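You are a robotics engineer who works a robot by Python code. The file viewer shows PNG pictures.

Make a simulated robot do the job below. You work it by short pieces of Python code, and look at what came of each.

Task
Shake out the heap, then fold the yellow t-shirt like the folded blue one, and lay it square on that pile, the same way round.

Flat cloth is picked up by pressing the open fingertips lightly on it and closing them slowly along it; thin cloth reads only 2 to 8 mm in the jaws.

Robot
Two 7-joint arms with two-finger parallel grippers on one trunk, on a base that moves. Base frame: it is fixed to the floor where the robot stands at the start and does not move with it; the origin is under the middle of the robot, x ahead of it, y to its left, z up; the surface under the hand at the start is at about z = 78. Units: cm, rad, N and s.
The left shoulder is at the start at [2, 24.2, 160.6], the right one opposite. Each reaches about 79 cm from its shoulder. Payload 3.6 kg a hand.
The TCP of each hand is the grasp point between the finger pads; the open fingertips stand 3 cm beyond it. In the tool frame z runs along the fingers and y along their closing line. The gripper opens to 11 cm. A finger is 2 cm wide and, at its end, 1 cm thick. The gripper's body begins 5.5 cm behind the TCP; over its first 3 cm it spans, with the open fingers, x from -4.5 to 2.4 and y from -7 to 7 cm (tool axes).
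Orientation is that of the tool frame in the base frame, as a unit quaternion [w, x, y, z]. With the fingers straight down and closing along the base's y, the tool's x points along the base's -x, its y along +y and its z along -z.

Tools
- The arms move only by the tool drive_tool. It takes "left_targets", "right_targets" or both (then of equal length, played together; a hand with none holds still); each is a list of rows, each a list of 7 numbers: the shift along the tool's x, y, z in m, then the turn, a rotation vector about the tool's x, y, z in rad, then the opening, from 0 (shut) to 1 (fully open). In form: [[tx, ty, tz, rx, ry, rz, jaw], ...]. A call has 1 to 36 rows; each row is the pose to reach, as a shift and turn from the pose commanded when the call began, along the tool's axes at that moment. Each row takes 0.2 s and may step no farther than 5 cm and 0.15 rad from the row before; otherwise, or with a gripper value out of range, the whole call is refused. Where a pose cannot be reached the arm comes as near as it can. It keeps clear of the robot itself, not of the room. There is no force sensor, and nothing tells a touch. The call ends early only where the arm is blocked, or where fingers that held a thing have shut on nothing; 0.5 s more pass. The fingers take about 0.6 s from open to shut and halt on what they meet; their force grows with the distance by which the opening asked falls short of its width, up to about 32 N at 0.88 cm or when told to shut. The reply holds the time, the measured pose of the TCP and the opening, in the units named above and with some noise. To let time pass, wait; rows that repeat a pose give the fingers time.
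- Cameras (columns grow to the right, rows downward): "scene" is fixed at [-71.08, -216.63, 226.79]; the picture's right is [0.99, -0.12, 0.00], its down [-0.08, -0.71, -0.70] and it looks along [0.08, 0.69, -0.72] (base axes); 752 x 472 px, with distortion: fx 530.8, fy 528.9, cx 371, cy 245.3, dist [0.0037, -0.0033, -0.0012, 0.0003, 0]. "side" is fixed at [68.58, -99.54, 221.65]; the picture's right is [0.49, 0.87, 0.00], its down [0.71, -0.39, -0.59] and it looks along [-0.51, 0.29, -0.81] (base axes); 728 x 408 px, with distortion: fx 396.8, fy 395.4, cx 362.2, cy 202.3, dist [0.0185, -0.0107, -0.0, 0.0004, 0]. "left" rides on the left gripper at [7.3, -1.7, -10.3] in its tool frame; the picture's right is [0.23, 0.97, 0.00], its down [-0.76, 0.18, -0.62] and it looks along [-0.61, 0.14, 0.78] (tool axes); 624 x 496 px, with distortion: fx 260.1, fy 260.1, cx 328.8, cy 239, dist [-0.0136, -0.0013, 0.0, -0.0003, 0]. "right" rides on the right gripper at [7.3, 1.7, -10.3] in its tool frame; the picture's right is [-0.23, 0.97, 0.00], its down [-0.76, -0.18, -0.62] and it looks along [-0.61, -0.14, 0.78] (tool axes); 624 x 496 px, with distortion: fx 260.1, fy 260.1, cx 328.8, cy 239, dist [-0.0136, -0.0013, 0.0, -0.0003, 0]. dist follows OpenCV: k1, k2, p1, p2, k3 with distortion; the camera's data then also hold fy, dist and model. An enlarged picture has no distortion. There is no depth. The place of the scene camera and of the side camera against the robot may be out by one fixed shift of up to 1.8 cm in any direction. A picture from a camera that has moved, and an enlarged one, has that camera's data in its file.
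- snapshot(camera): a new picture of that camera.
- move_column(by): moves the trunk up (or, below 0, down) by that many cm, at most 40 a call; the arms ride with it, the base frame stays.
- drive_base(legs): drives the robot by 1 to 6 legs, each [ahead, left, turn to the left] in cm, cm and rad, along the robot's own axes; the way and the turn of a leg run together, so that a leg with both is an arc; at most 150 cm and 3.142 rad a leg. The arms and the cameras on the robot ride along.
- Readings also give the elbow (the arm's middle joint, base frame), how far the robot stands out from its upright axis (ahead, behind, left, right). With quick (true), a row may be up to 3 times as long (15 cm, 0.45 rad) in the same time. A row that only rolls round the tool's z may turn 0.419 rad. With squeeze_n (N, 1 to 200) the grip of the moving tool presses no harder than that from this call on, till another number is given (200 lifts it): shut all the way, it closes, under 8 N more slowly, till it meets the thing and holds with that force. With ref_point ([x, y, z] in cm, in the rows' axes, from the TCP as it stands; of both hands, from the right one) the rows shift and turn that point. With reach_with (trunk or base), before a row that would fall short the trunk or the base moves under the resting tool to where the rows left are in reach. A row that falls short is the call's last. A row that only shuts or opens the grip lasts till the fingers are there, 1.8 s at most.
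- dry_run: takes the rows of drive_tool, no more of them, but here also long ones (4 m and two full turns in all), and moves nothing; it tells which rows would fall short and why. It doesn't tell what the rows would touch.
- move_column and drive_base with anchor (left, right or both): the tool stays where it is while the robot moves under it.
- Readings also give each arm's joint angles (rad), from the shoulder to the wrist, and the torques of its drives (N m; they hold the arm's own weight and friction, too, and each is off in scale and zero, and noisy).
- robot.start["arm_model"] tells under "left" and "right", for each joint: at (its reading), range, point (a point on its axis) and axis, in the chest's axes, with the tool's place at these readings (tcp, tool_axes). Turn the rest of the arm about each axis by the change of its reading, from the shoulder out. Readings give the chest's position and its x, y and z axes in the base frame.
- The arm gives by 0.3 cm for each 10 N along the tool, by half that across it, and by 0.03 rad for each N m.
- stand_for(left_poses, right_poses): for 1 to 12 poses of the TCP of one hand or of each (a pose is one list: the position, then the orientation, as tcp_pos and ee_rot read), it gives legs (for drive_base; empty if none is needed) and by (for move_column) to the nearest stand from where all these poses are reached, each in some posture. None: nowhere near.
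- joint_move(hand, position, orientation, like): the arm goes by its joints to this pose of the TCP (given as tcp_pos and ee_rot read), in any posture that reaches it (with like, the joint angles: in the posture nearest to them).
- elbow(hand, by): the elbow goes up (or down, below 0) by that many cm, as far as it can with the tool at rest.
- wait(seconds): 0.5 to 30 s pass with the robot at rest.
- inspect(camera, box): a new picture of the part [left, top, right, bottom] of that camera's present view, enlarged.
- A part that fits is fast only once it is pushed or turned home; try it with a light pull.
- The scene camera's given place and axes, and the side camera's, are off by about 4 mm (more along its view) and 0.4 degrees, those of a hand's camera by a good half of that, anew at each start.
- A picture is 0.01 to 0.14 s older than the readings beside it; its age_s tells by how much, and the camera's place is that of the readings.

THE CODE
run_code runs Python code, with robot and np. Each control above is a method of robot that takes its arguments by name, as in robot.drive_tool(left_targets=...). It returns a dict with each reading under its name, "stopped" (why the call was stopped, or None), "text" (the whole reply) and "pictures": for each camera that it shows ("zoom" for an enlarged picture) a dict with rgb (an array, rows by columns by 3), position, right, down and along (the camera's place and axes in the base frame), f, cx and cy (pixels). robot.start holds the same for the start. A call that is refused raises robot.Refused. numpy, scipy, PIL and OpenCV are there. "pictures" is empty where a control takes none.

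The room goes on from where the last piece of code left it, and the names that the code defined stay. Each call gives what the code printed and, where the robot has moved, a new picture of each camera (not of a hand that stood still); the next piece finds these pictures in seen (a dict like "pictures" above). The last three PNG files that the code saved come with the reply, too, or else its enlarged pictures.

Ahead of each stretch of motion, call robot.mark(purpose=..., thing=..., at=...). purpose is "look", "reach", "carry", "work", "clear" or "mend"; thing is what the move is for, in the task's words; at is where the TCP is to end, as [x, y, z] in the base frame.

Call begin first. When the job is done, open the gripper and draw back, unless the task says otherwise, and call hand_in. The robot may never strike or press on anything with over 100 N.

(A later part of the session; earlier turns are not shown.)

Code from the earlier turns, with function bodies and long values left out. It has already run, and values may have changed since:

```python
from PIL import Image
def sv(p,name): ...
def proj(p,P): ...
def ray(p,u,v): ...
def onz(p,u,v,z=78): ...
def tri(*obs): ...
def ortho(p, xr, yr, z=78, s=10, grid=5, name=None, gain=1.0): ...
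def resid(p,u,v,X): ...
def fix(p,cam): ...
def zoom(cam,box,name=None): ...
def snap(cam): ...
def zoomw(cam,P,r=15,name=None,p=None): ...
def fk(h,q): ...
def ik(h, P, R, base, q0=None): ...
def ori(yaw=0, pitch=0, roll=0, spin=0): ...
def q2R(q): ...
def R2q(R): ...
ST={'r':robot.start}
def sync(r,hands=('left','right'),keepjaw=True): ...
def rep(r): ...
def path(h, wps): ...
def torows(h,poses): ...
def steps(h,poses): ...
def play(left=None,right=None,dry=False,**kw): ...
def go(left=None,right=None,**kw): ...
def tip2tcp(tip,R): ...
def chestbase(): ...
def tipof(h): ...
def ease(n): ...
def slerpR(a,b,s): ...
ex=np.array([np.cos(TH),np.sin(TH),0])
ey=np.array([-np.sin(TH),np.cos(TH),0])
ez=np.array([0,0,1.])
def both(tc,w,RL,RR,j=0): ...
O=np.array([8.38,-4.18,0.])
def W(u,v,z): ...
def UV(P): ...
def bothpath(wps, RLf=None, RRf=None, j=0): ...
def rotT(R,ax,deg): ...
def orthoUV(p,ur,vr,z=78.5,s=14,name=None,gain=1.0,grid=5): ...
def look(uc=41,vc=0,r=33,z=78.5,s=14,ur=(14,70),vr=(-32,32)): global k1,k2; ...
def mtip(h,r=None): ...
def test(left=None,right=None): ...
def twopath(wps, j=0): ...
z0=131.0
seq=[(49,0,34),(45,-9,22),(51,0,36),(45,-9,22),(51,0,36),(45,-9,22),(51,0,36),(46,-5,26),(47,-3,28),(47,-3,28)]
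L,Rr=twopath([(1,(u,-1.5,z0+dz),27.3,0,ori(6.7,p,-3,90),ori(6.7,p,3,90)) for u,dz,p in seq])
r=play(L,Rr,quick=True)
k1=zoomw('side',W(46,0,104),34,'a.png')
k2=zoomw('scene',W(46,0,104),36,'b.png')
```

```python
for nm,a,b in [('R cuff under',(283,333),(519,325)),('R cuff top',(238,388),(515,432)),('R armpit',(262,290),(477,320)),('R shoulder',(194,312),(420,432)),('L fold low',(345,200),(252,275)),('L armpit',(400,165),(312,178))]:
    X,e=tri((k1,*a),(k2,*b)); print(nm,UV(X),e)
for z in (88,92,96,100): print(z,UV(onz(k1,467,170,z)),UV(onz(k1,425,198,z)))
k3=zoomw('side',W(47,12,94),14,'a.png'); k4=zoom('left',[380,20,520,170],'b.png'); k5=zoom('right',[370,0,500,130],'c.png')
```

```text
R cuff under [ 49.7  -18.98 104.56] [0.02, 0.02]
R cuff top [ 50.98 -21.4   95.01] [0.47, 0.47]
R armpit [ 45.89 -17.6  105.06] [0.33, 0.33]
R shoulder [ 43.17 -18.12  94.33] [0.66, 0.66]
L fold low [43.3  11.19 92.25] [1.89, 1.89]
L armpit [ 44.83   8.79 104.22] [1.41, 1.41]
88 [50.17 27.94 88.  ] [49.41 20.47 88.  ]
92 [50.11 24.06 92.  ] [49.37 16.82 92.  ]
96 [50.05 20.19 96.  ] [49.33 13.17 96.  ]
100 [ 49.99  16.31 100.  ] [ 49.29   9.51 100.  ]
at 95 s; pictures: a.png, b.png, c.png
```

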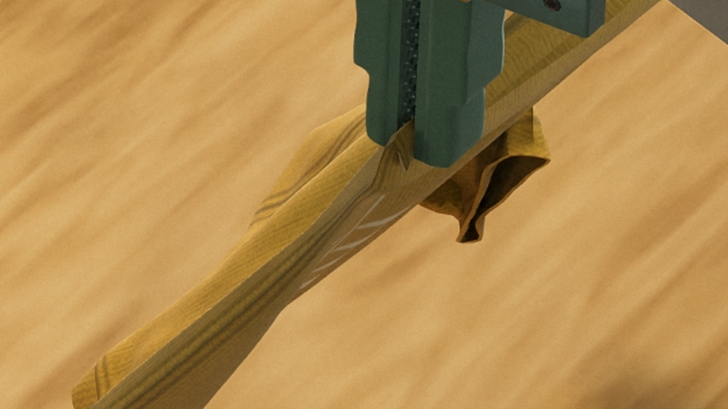

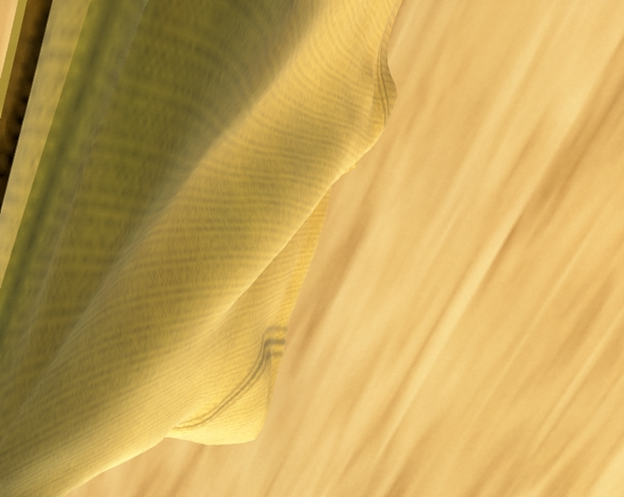

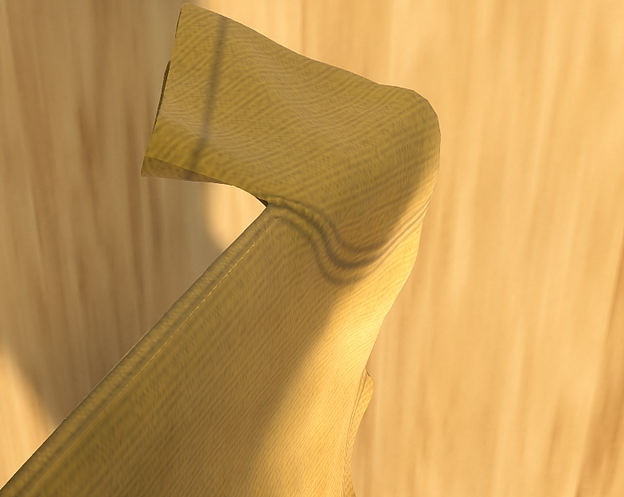

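```python
def onu(p,a,b,u):
    o,d=ray(p,a,b); t=(u-(o-O)@ex)/(d@ex); return UV(o+t*d)
for u in (43,45,47): print(u,onu(k2,315,388,u),onu(k2,362,435,u),onu(k2,252,275,u))
robot.mark(purpose='work',thing='yellow t-shirt: lay it flat, face down',at=W(58.5,-16,82).round(1).tolist())
r=robot.drive_base(legs=[[-28.5,1.5,0]]); rep(r); sync(r)
r=robot.move_column(by=-6); rep(r); sync(r)
print(mtip('left'),mtip('right'))
k1=zoomw('side',W(20,0,94),30,'a.png'); k2=zoomw('scene',W(20,0,94),36,'b.png')
```

```text
43 [43.   -2.16 88.93] [ 43.   -11.32  89.21] [43.   13.23 92.9 ]
45 [45.    0.53 87.04] [45.   -8.76 87.33] [45.   16.12 91.07]
47 [47.    3.21 85.16] [47.   -6.2  85.45] [47.   19.02 89.23]
t 97.2 stopped None
  left [23.32, 11.53, 130.75] z-axis [ 0.47  0.01 -0.88] open 0.26 q [0.29, -0.09, -0.3, 1.96, 0.69, -2.22, 2.64] elb [-9.19, 16.11, 131.59]
  right [26.64, -15.79, 130.73] z-axis [ 0.45  0.1  -0.89] open 0.33 q [0.81, 0.65, -1.08, 1.98, 1.19, -1.84, 0.12] elb [6.8, -43.89, 143.3]
  base [-19.9, -6.0, 0.118] chest [-20.16, -5.94, 160.55]
t 98.5 stopped None
  left [23.54, 11.55, 124.7] z-axis [ 0.47  0.01 -0.88] open 0.26 q [0.29, -0.09, -0.3, 1.96, 0.68, -2.22, 2.64] elb [-9.1, 16.0, 125.6]
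  right [26.84, -15.75, 124.8] z-axis [ 0.45  0.1  -0.89] open 0.33 q [0.87, 0.67, -1.15, 1.99, 1.2, -1.8, 0.14] elb [7.51, -44.3, 138.49]
  base [-19.86, -6.0, 0.118] chest [-19.85, -5.92, 154.52]
[ 18.3   13.72 122.05] [ 18.37 -13.51 122.14]
at 99 s; pictures: scene, right, left, side, a.png, b.png
```

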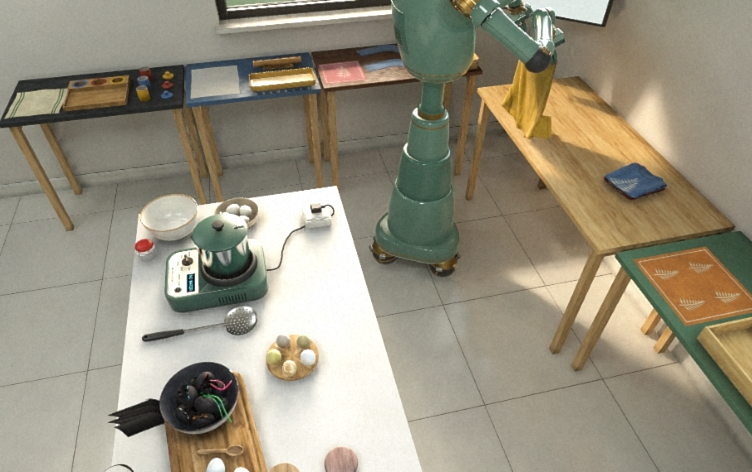

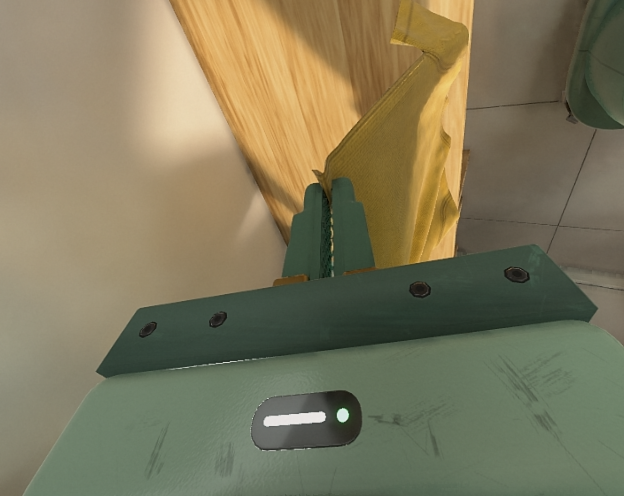

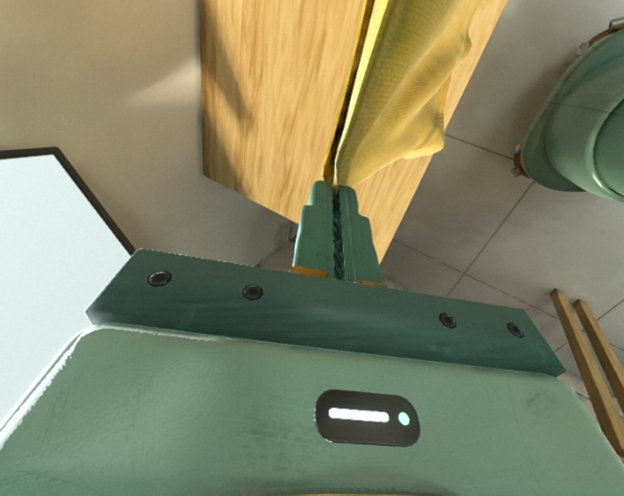

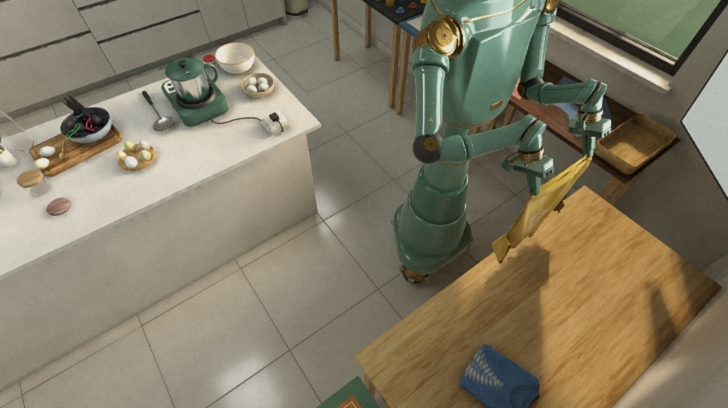

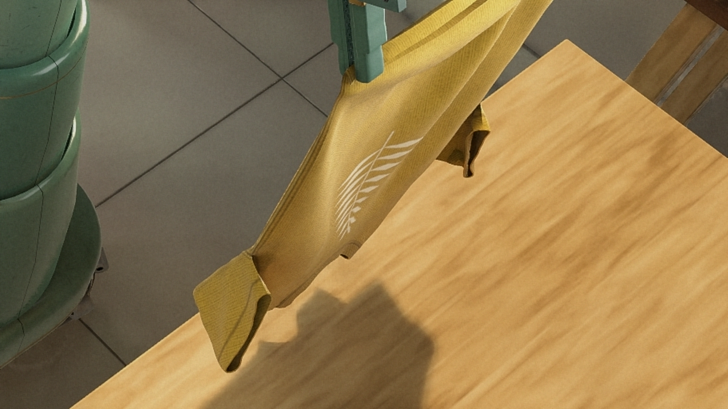

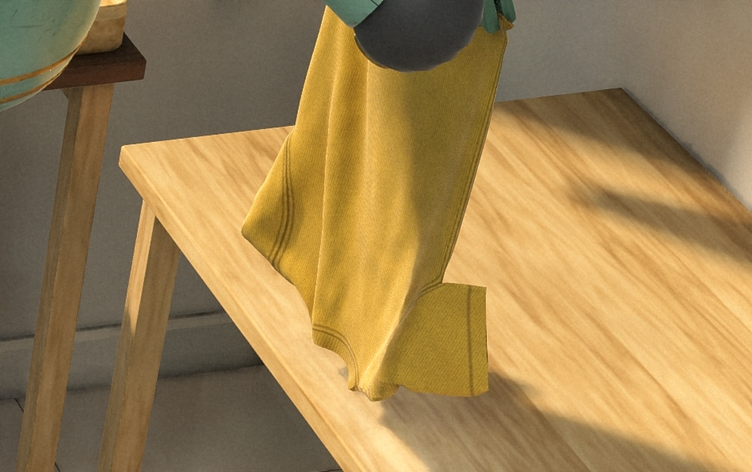

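```python
kp=dict(k3); kp['position']=k3['position']+(-28.65*ex+1.6*ey-5.9*ez)
for nm,a,b in [('tab',(470,240),(469,176)),('other',(549,158),(489,131))]:
    X,e=tri((kp,*a),(k1,*b)); print(nm,UV(X),e)
for nm,a,b in [('neckL',(349,258),(315,343)),('neckR',(283,306),(352,390))]:
    X,e=tri((k1,*a),(k2,*b)); print(nm,UV(X),e)
print(onu(k2,243,235,14),onu(k2,243,235,15.5))
```

```text
tab [21.99 18.1  85.2 ] [0.04, 0.04]
other [21.55 15.95 94.18] [0.03, 0.03]
neckL [19.91  6.28 78.02] [0.03, 0.03]
neckR [19.66 -3.32 78.42] [0.28, 0.28]
[14.   14.52 86.41] [15.5  17.24 84.62]
at 99 s; pictures: none, as the robot has not moved
```

```python
def RR2(p): return ori(6.7,p,-3,90),ori(6.7,p,3,90)
L,Rr=twopath([(4,(13,0.5,121),27.3,0,*RR2(30)),(2,(13,0.5,118),27.3,0,*RR2(28)),(5,(21.5,-0.3,116),27.3,0,*RR2(28)),(9,(33,-1.5,107.5),27.3,0,*RR2(30))])
r=play(L,Rr,dry=True)
if 'every row' in r['text']:
    play(L,Rr)
    k1=zoomw('side',W(24,0,86),30,'a.png'); k2=zoomw('scene',W(24,0,86),32,'b.png')
```

```text
{'left': (np.float64(2.23), 0.017), 'right': (np.float64(2.23), 0.017)} 20
every row is in reach
t 107.3 stopped None
  left [38.16, 11.71, 110.15] z-axis [ 0.5   0.01 -0.86] open 0.26 q [0.68, -0.05, -0.46, 0.84, 0.39, -1.15, 2.33] elb [0.91, 18.01, 131.9]
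  right [41.37, -15.76, 110.01] z-axis [ 0.49  0.1  -0.87] open 0.33 q [0.89, 0.31, -1.21, 0.94, 0.91, -1.0, -0.53] elb [9.91, -33.71, 136.09]
  base [-19.87, -6.0, 0.118] chest [-19.9, -5.92, 154.5]
at 108 s; pictures: scene, right, left, side, a.png, b.png
```

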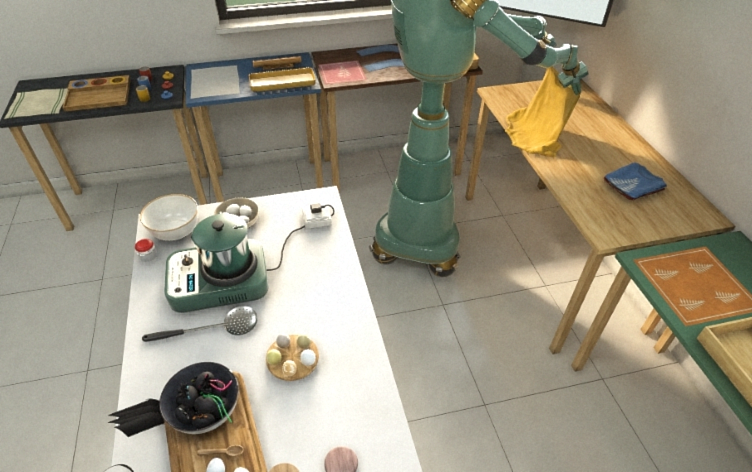

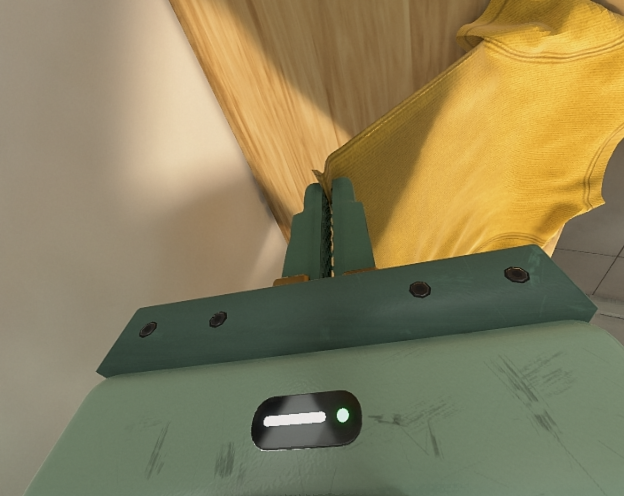

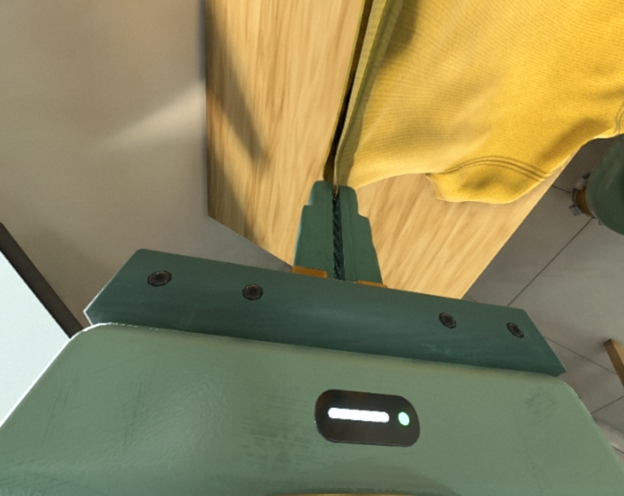

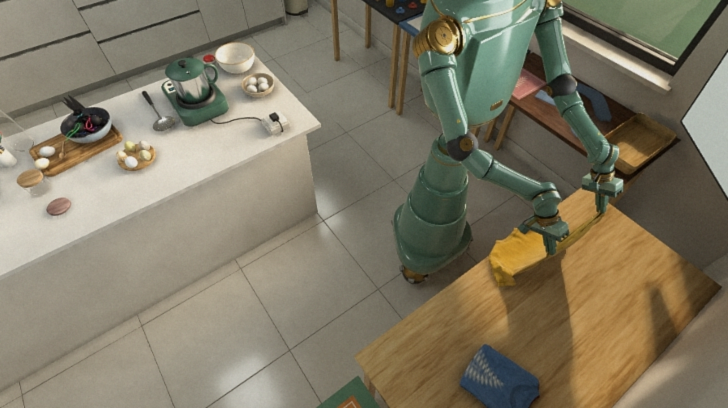

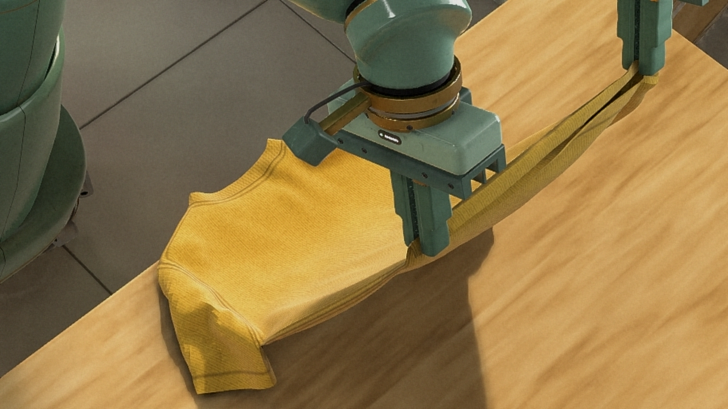

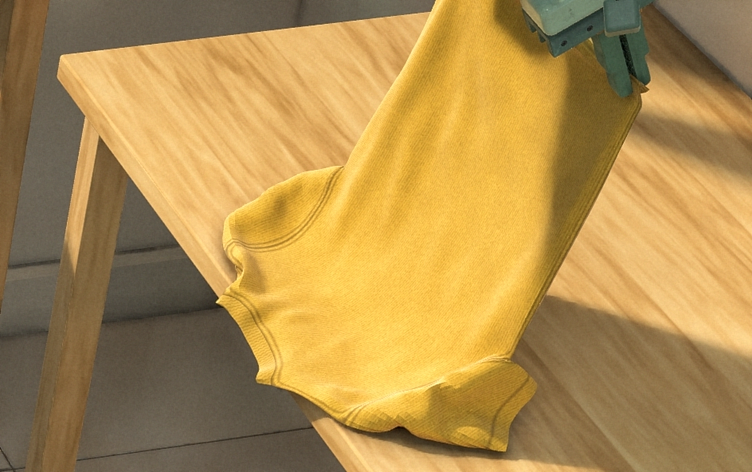

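```python
k3=zoom('left',[400,120,590,250],'a.png'); k4=zoomw('scene',W(22,15,80),12,'b.png'); k5=zoomw('side',W(22,15,80),12,'c.png')
```

```text
at 108 s; pictures: a.png, b.png, c.png
```

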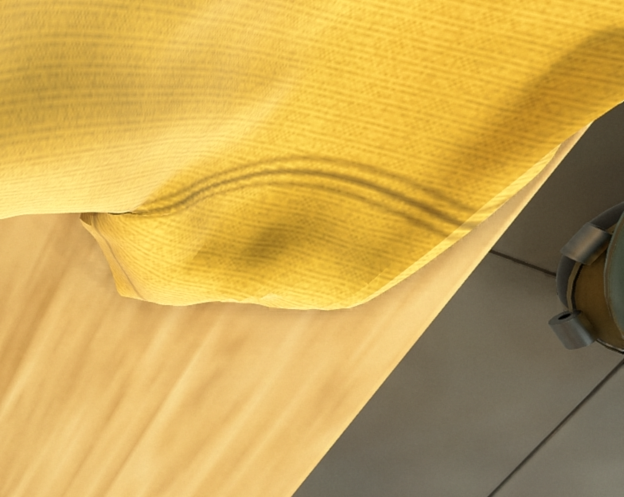

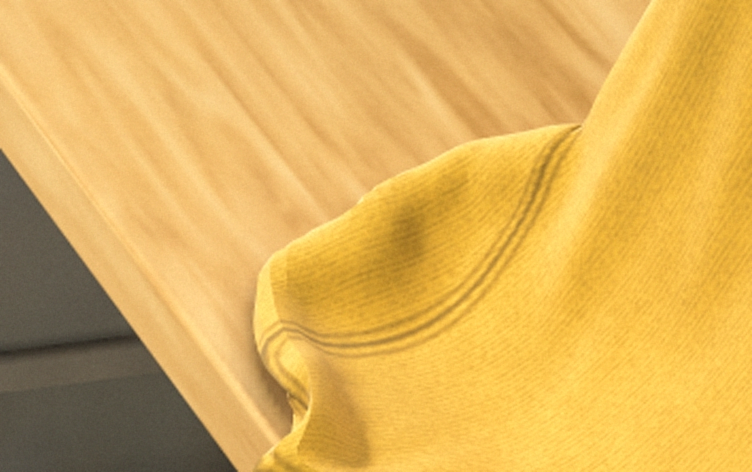

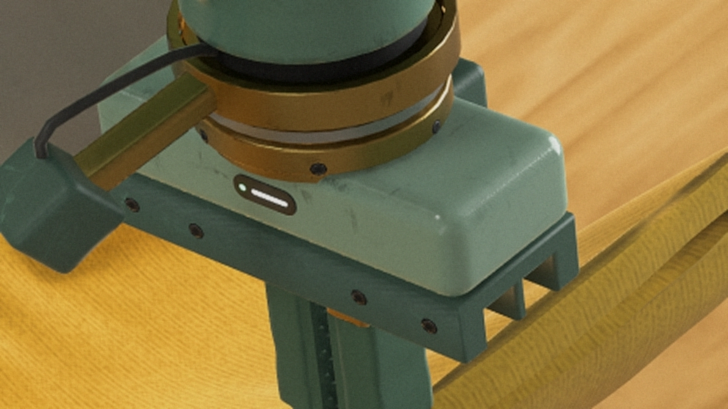

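```python
r=robot.drive_base(legs=[[28.3,-2.0,0]],anchor='both'); rep(r); print(r['text'][:300])
print(mtip('left'),mtip('right'),UV([*r['robot x, y, heading'][:2],0]))
sync(r)
L,Rr=twopath([(5,(39.5,-4.5,102),27.3,-2,*RR2(28)),(8,(49,-4,92.5),27.3,-1,*RR2(24))])
r=play(L,Rr,dry=True)
if 'every row' in r['text'] and UV([*ST['r']['robot x, y, heading'][:2],0])[0]>-3:
    play(L,Rr)
    k1=zoomw('side',W(32,0,82),30,'a.png'); k2=zoomw('scene',W(32,0,82),32,'b.png')
```

```text
t 114.8 stopped None
  left [38.16, 11.63, 110.09] z-axis [ 0.5   0.01 -0.87] open 0.26 q [-0.23, 0.18, -0.52, 2.06, 0.26, -1.54, 2.59] elb [2.4, 23.4, 123.89]
  right [41.36, -15.77, 110.0] z-axis [ 0.49  0.1  -0.87] open 0.33 q [0.37, 0.72, -1.27, 2.08, 0.52, -1.56, 0.26] elb [25.2, -45.4, 131.09]
  base [8.39, -4.99, 0.117] chest [8.41, -4.57, 154.52]
clock: 114.8
left_tcp_pos: [38.16, 11.63, 110.09]
left_ee_rot: [-0.176, 0.724, -0.639, 0.191]
left_opening: 0.26
left_joint angles: [-0.23, 0.185, -0.515, 2.058, 0.262, -1.536, 2.59]
left_joint torques: [3.84, -1.28, 0.67, 5.73, -0.45, 0.4, -0.06]
left_elbow: [2.4, 23.4, 123.89]
right_tcp_pos: [41.3
[ 32.92  12.08 107.49] [ 32.89 -15.23 107.4 ] [-0.08 -0.81  0.  ]
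{'left': (np.float64(2.02), 0.009), 'right': (np.float64(1.81), 0.009)} 13
every row is in reach
t 118.0 stopped None
  left [54.91, 11.06, 95.24] z-axis [ 0.41 -0.   -0.91] open 0.26 q [0.46, -0.04, -0.61, 0.71, 0.27, -0.84, 2.38] elb [23.6, 18.7, 127.71]
  right [57.67, -16.35, 95.23] z-axis [ 0.4   0.1  -0.91] open 0.33 q [0.65, 0.31, -1.36, 0.88, 0.69, -0.74, -0.39] elb [32.8, -32.89, 130.49]
  base [8.38, -4.99, 0.117] chest [8.37, -4.62, 154.56]
at 118 s; pictures: scene, right, left, side, a.png, b.png
```

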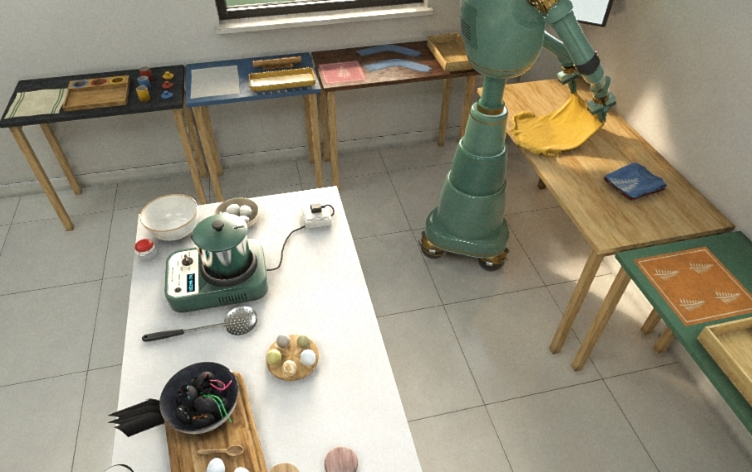

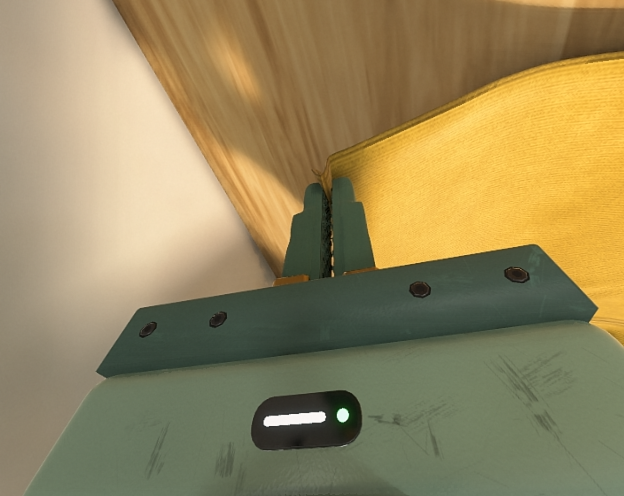

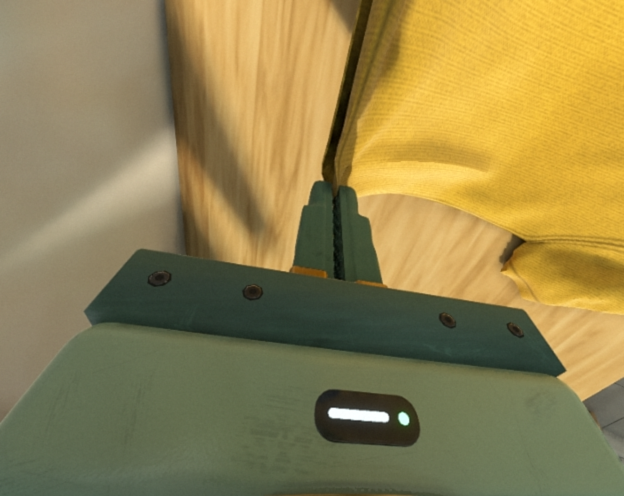

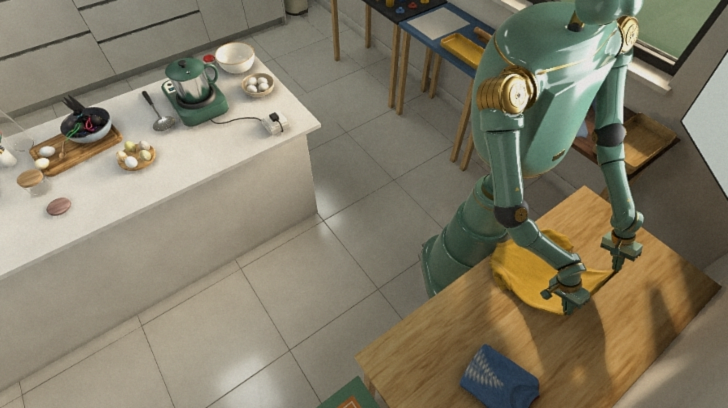

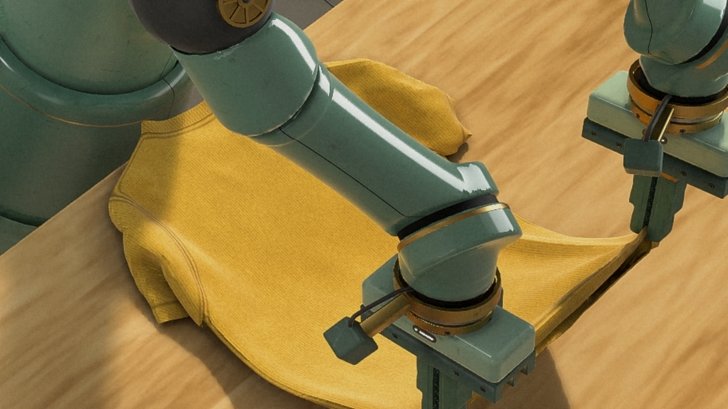

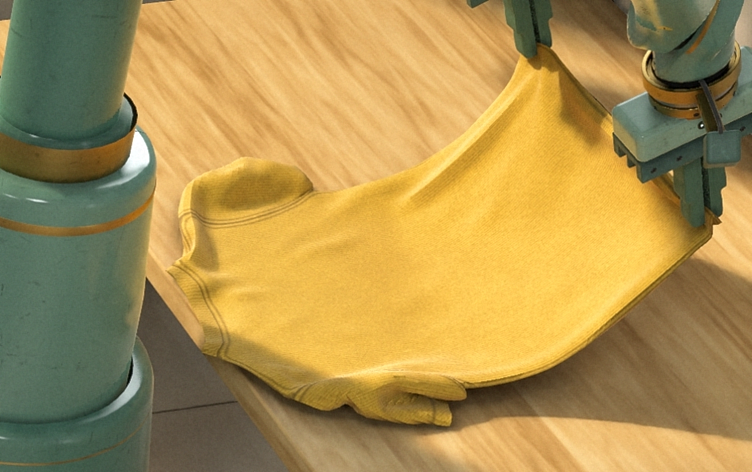

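```python
r=robot.move_column(by=-31,anchor='both'); rep(r); sync(r)
print(mtip('left'),mtip('right'))
L,Rr=twopath([(6,(56.5,-3.3,84.5),27.3,0,*RR2(14)),(5,(59.8,-3,79.4),27.4,0,*RR2(6))])
r=play(L,Rr,dry=True)
```

```text
t 122.4 stopped None
  left [55.0, 11.12, 95.26] z-axis [ 0.41 -0.   -0.91] open 0.26 q [0.33, -0.09, -0.34, 1.76, 0.58, -2.0, 2.57] elb [20.89, 17.51, 102.11]
  right [57.76, -16.33, 95.31] z-axis [ 0.39  0.1  -0.91] open 0.33 q [0.88, 0.7, -1.22, 1.85, 1.12, -1.57, 0.0] elb [36.69, -43.7, 114.51]
  base [8.39, -4.99, 0.117] chest [10.48, -4.36, 131.26]
[49.31  9.6  92.53] [ 48.83 -17.68  92.57]
{'left': (np.float64(2.11), 0.029), 'right': (np.float64(2.21), 0.028)} 11
left hand would fall short: row 10, 11 (row 10: the arm is stretched; short by 0.6 cm and 0.017 rad; the last pose is in reach with the trunk moved by -10.0 cm; with reach_with the robot looks for a place from which the rows are in reach)
right hand would fall short: row 11 (row 11: the arm is stretched; short by 1.0 cm and 0.017 rad; the last pose is in reach with the trunk moved by -10.0 cm; with reach_with the robot looks for a place from which the rows are in reach)
at 123 s; pictures: scene, side
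```

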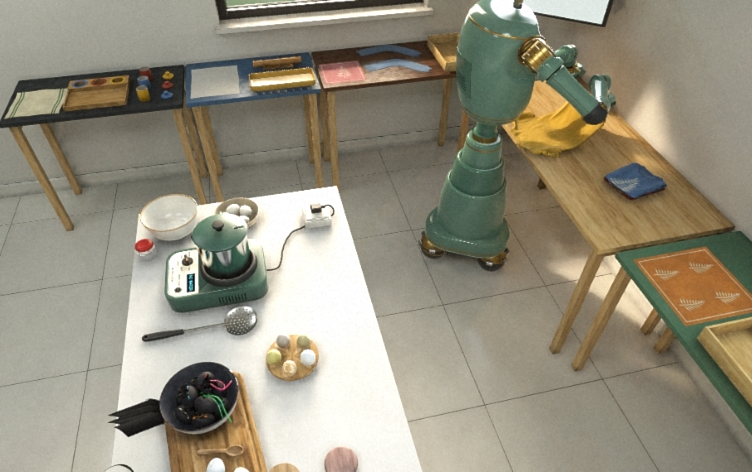

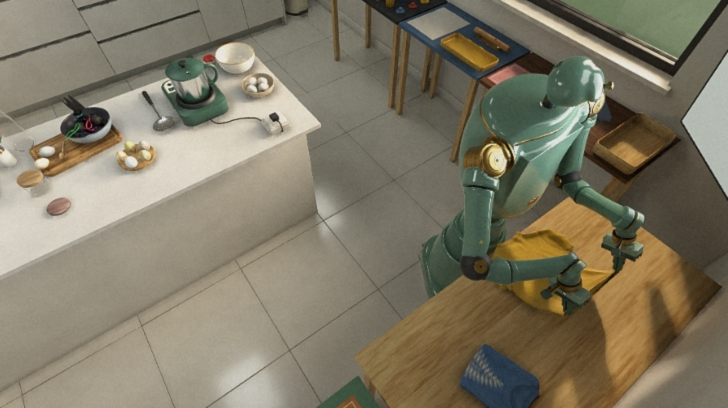

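```python
L,Rr=twopath([(5,(55.8,-3.3,90),27.3,0,*RR2(20))])
play(L,Rr)
r=robot.move_column(by=-7.7); rep(r); sync(r)
L,Rr=twopath([(4,(59.2,-3,80.4),27.4,0,*RR2(10)),(2,(59.8,-3,79.3),27.4,0,*RR2(6))])
r=play(L,Rr,dry=True)
if 'every row' in r['text']:
    play(L,Rr); look(38,-3)
```

```text
t 124.2 stopped None
  left [61.5, 12.67, 92.74] z-axis [ 0.35 -0.   -0.94] open 0.26 q [0.56, -0.07, -0.32, 1.37, 0.6, -1.83, 2.5] elb [26.99, 18.82, 105.08]
  right [64.75, -14.75, 92.75] z-axis [ 0.34  0.09 -0.94] open 0.37 q [0.96, 0.52, -1.2, 1.44, 1.18, -1.45, -0.26] elb [39.59, -38.3, 114.31]
  base [8.39, -4.99, 0.117] chest [10.45, -4.34, 131.2]
t 125.7 stopped None
  left [61.5, 12.65, 85.18] z-axis [ 0.34 -0.   -0.94] open 0.26 q [0.55, -0.08, -0.32, 1.45, 0.6, -1.89, 2.52] elb [27.42, 18.7, 96.52]
  right [64.68, -14.76, 85.16] z-axis [ 0.34  0.09 -0.94] open 0.33 q [0.92, 0.52, -1.09, 1.52, 1.15, -1.55, -0.24] elb [39.8, -38.6, 104.7]
  base [8.39, -4.99, 0.117] chest [12.14, -4.14, 123.55]
{'left': (np.float64(1.36), 0.043), 'right': (np.float64(1.37), 0.044)} 6
every row is in reach
t 127.4 stopped None
  left [66.19, 13.54, 82.2] z-axis [ 0.11 -0.04 -0.99] open 0.26 q [0.9, -0.12, -0.26, 0.8, 0.68, -1.77, 2.39] elb [35.49, 18.42, 103.6]
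  right [69.51, -13.95, 82.19] z-axis [ 0.1   0.06 -0.99] open 0.33 q [1.07, 0.25, -1.06, 0.88, 1.36, -1.57, -0.58] elb [43.49, -30.12, 106.8]
  base [8.39, -4.99, 0.117] chest [12.19, -4.15, 123.54]
at 128 s; pictures: scene, right, left, side, a.png, b.png, c.png
```

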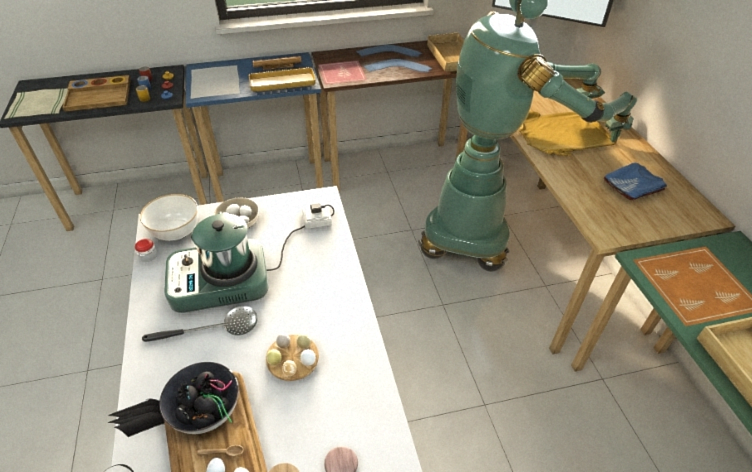

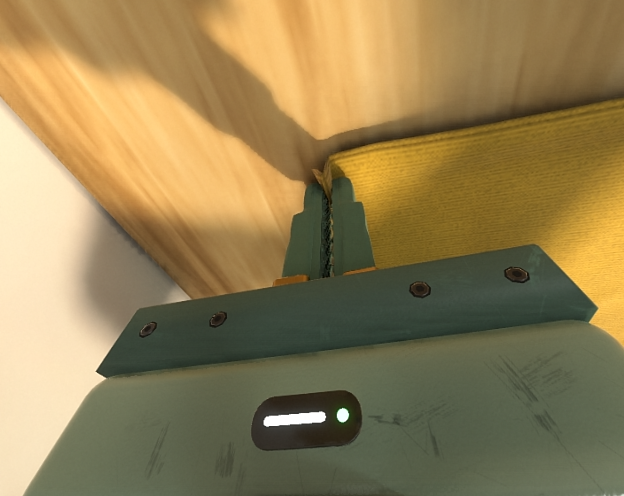

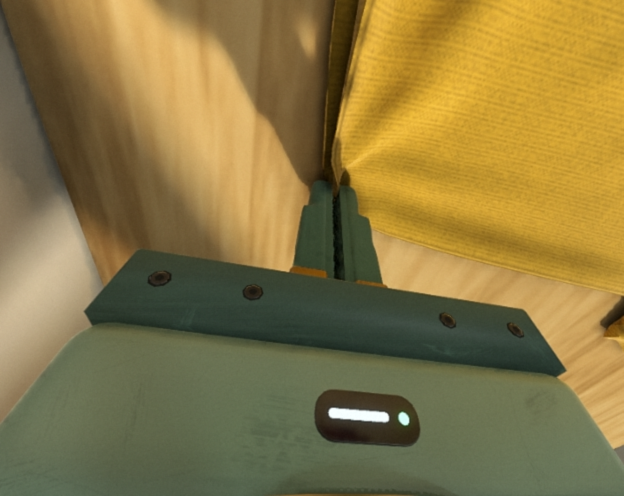

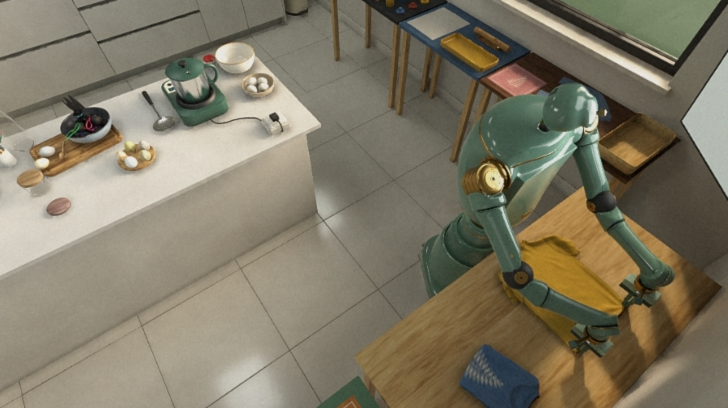

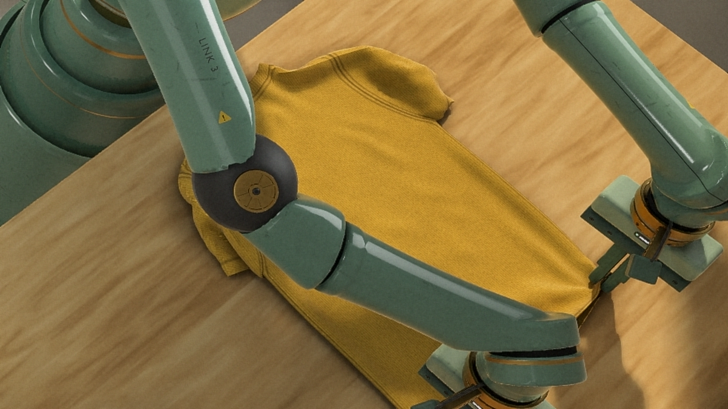

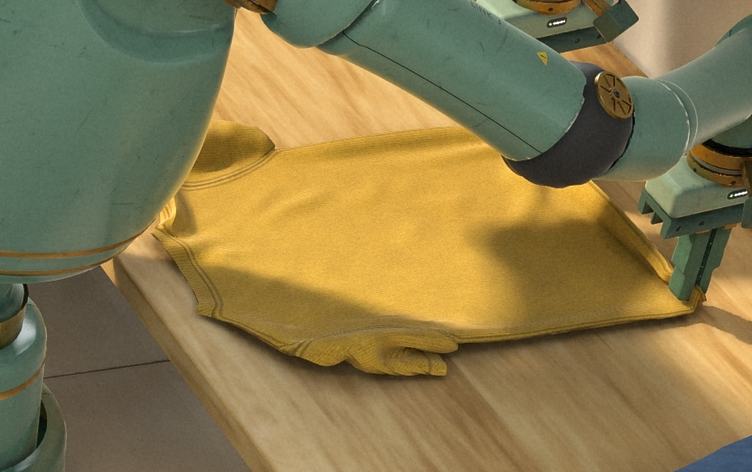

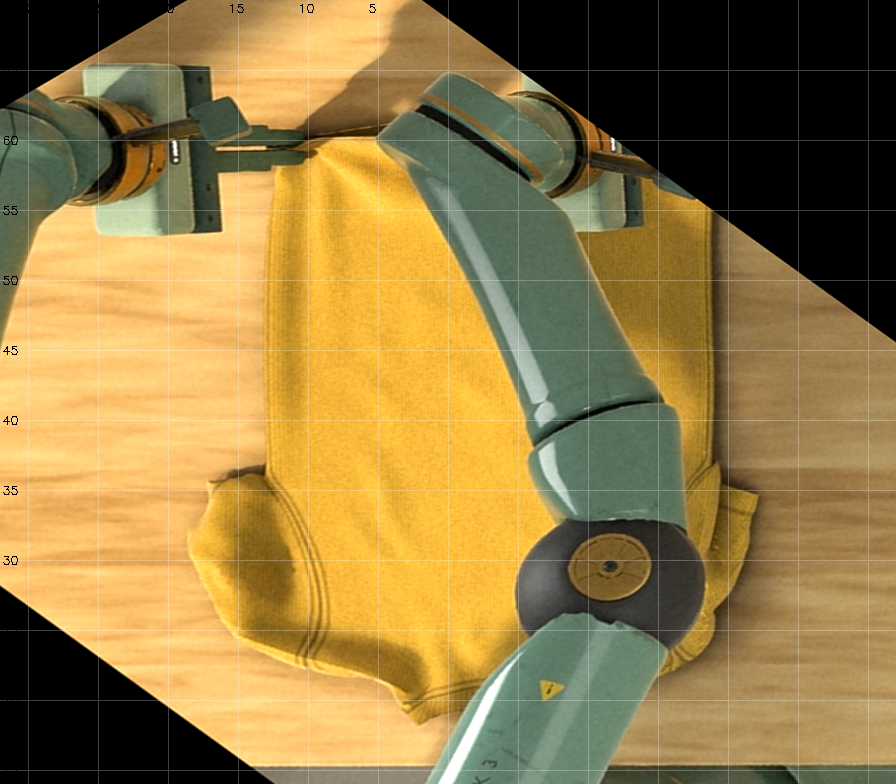

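```python
def T(n,p,R,j): return (n,tip2tcp(W(*p),R),R,j)
robot.mark(purpose='clear',thing='yellow t-shirt, hem',at=W(62,-16,86).round(1).tolist())
a,b=RR2(12); a2,b2=RR2(20)
L=path('left',[T(3,(61.0,10.7,79.5),a,0.25),T(3,(63.6,10.7,79.9),a2,0.27),T(3,(62.5,11,84),ori(6.7,22,0,80),0.3)])
Rr=path('right',[T(3,(61.0,-16.7,79.3),b,0.25),T(3,(63.6,-16.7,79.6),b2,0.27),T(3,(62.5,-16.5,85),ori(6.7,22,0,90),0.3)])
r=play(L,Rr,dry=True)
if 'every row' in r['text']:
    play(L,Rr)
    robot.mark(purpose='reach',thing='yellow t-shirt, left hem corner and left sleeve',at=W(29,16,81).round(1).tolist())
    L=path('left',[T(14,(57.5,12.5,85),ori(6.7,20,0,0),0.4)])
    Rr=path('right',[T(7,(44,-4,89),ori(6.7,8,10,130),0.4),T(8,(29.5,15,87),ori(6.7,0,8,175),0.45)])
    r=play(L,Rr,dry=True)
    if 'every row' in r['text']:
        play(L,Rr); look(38,-3)
```

```text
{'left': (np.float64(2.04), 0.067), 'right': (np.float64(2.65), 0.047)} 9
every row is in reach
t 130.3 stopped None
  left [67.99, 13.95, 86.66] z-axis [ 0.37  0.04 -0.93] open 3.37 q [0.78, -0.04, -0.39, 1.15, 0.6, -1.72, 2.29] elb [32.99, 20.1, 100.7]
  right [71.28, -13.37, 87.68] z-axis [ 0.37  0.04 -0.93] open 3.37 q [1.06, 0.37, -1.08, 1.24, 1.14, -1.53, -0.37] elb [42.99, -33.92, 106.9]
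  base [8.39, -4.99, 0.117] chest [12.2, -4.13, 123.49]
{'left': (np.float64(0.37), 0.1), 'right': (np.float64(3.35), 0.102)} 15
every row is in reach
t 133.8 stopped None
  left [63.0, 14.88, 87.74] z-axis [ 0.34  0.03 -0.94] open 4.25 q [0.76, 0.2, -0.66, 1.44, 0.95, -1.9, 1.22] elb [31.11, 26.9, 100.08]
  right [35.97, 13.79, 89.74] z-axis [-0.02  0.13 -0.99] open 4.85 q [1.02, -0.17, -1.48, 1.59, 1.56, -2.0, -0.74] elb [39.9, -17.1, 105.02]
  base [8.39, -4.99, 0.117] chest [12.18, -4.12, 123.53]
at 134 s; pictures: scene, right, left, side, a.png, b.png, c.png
```

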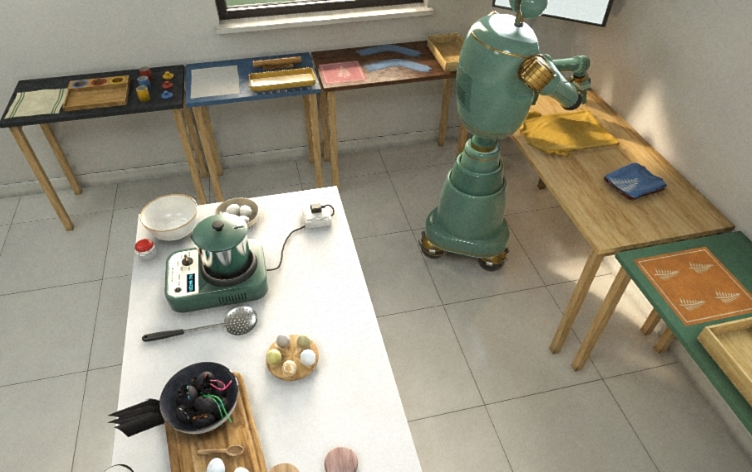

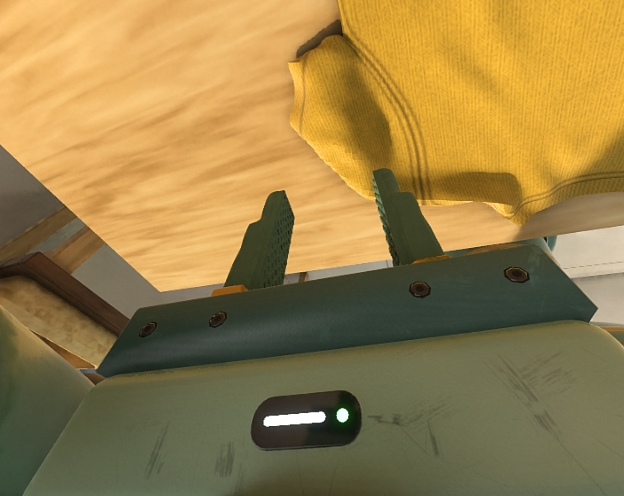

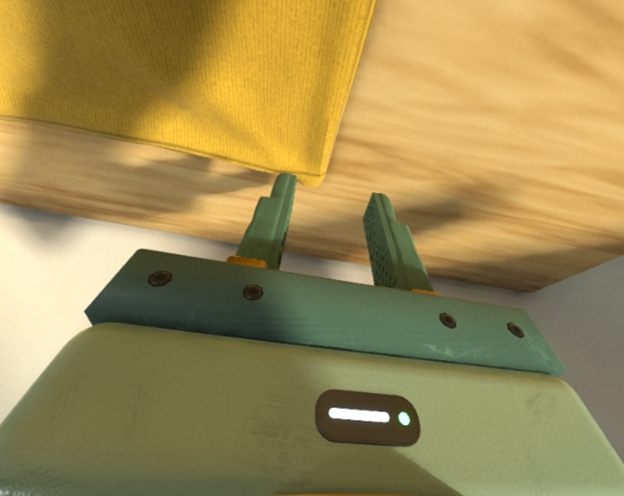

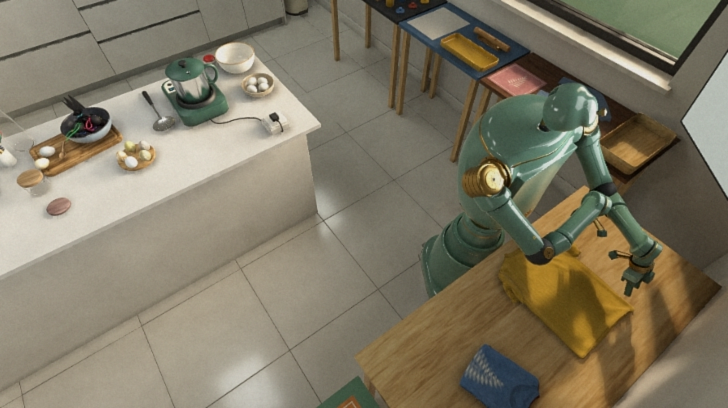

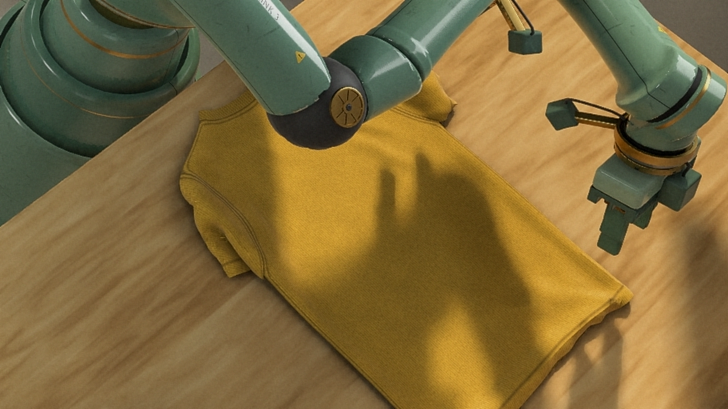

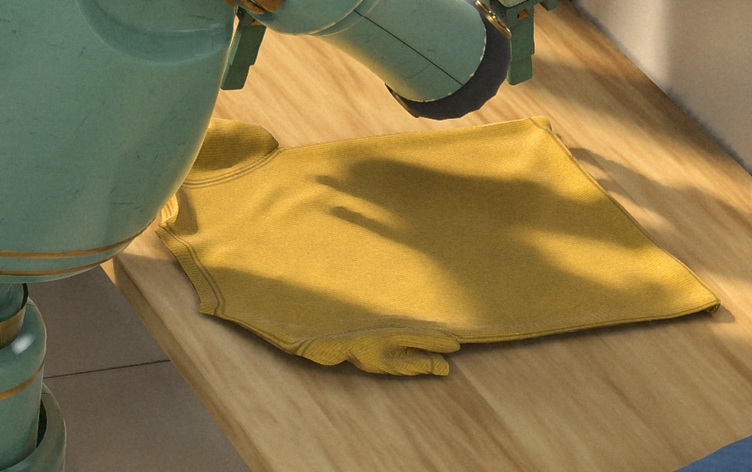

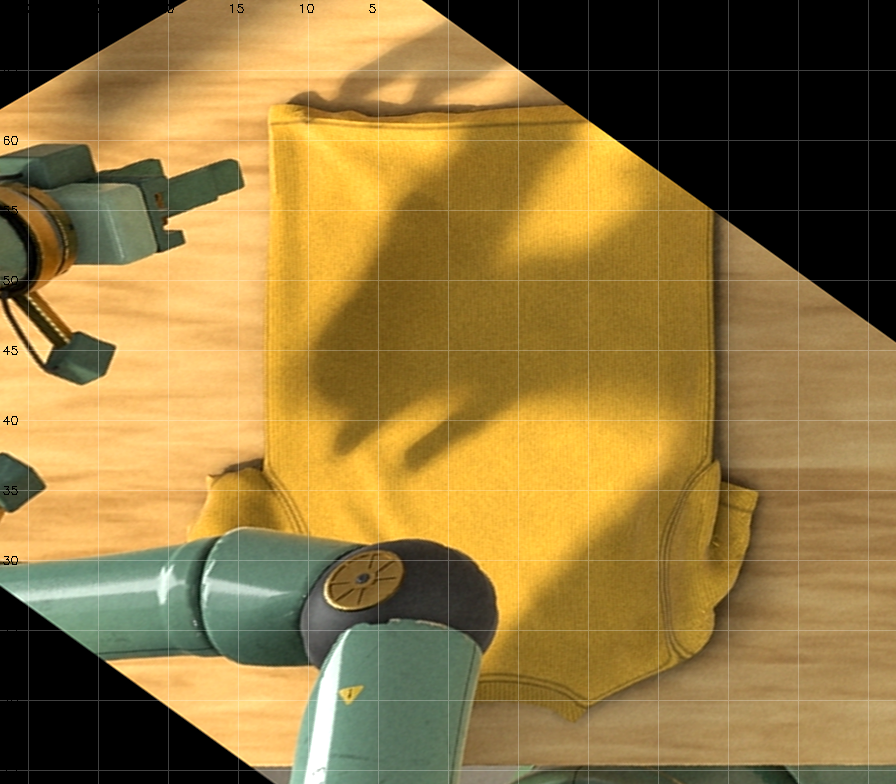

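```python
kR=zoom('right',[260,10,500,240],'a.png'); kL=zoom('left',[230,60,430,220],'b.png')
a=orthoUV(snap('left'),(50,66),(3,19),78.7,30,grid=2); b=orthoUV(snap('right'),(22,38),(6,22),79,30,grid=2)
Image.fromarray(np.hstack([a,b])).save('c.png')
pr=snap('right')
for nm,a,b in [('cuff under',(289,63),(456,102))]:
    X,e=tri((pr,*a),(k1,*b)); print(nm,UV(X),e)
print(UV(onz(pr,291,124,78.5)),UV(onz(pr,291,124,80)))
```

```text
cuff under [35.99 16.65 79.26] [0.0, 0.0]
[32.14 18.37 78.5 ] [32.46 17.85 80.  ]
at 134 s; pictures: a.png, b.png, c.png
```

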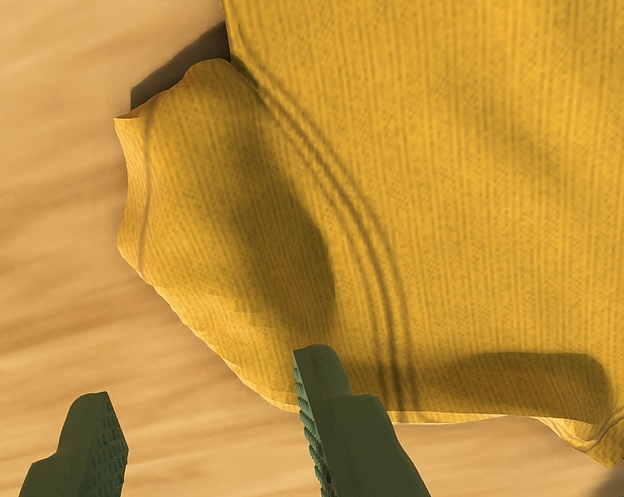

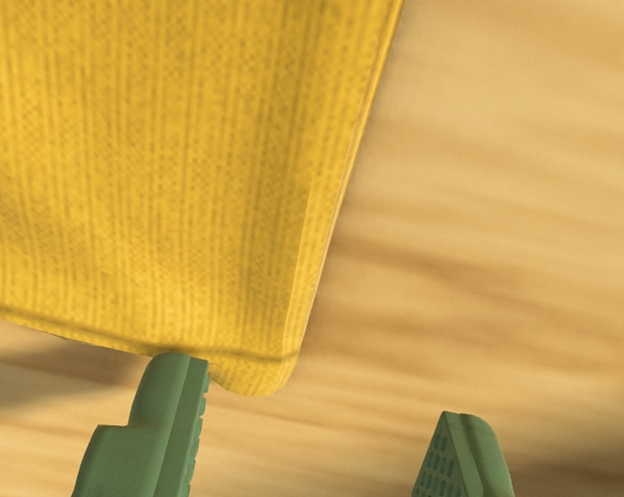

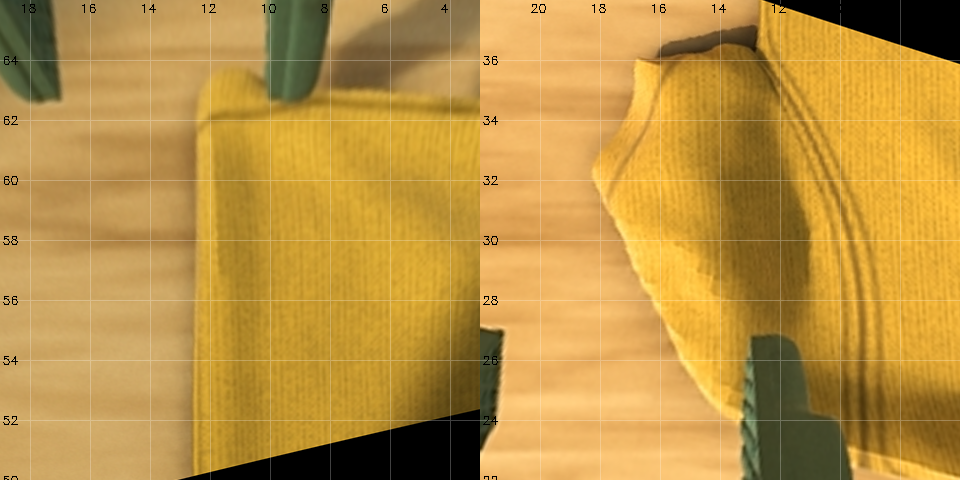

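```python
RF=ori(6.7,18,0,0); RN=ori(6.7,0,2,180)
L=path('left',[T(5,(59.3,11.5,80.2),RF,0.35),T(3,(59.3,11.5,78.65),RF,0.35)])
Rr=path('right',[T(5,(30,16.8,81),RN,0.48),T(3,(30,16.8,78.25),RN,0.48)])
r=play(L,Rr,dry=True)
if 'every row' in r['text']:
    play(L,Rr); print(mtip('left'),mtip('right'))
    kL=zoom('left',[230,110,430,270],'a.png'); kR=zoom('right',[220,90,460,280],'b.png')
```

```text
{'left': (np.float64(1.35), 0.007), 'right': (np.float64(1.49), 0.027)} 8
every row is in reach
t 135.7 stopped None
  left [64.99, 14.02, 81.7] z-axis [ 0.31  0.03 -0.95] open 3.92 q [0.85, 0.18, -0.84, 1.13, 0.91, -1.58, 1.11] elb [33.1, 26.1, 101.69]
  right [36.18, 15.93, 81.51] z-axis [ 0.    0.03 -1.  ] open 5.14 q [0.92, -0.3, -1.56, 1.21, 1.38, -1.83, -1.04] elb [36.32, -13.41, 103.41]
  base [8.39, -4.99, 0.117] chest [12.05, -4.2, 123.54]
[59.28 11.45 78.85] [29.97 16.82 78.51]
at 136 s; pictures: scene, right, left, side, a.png, b.png
```

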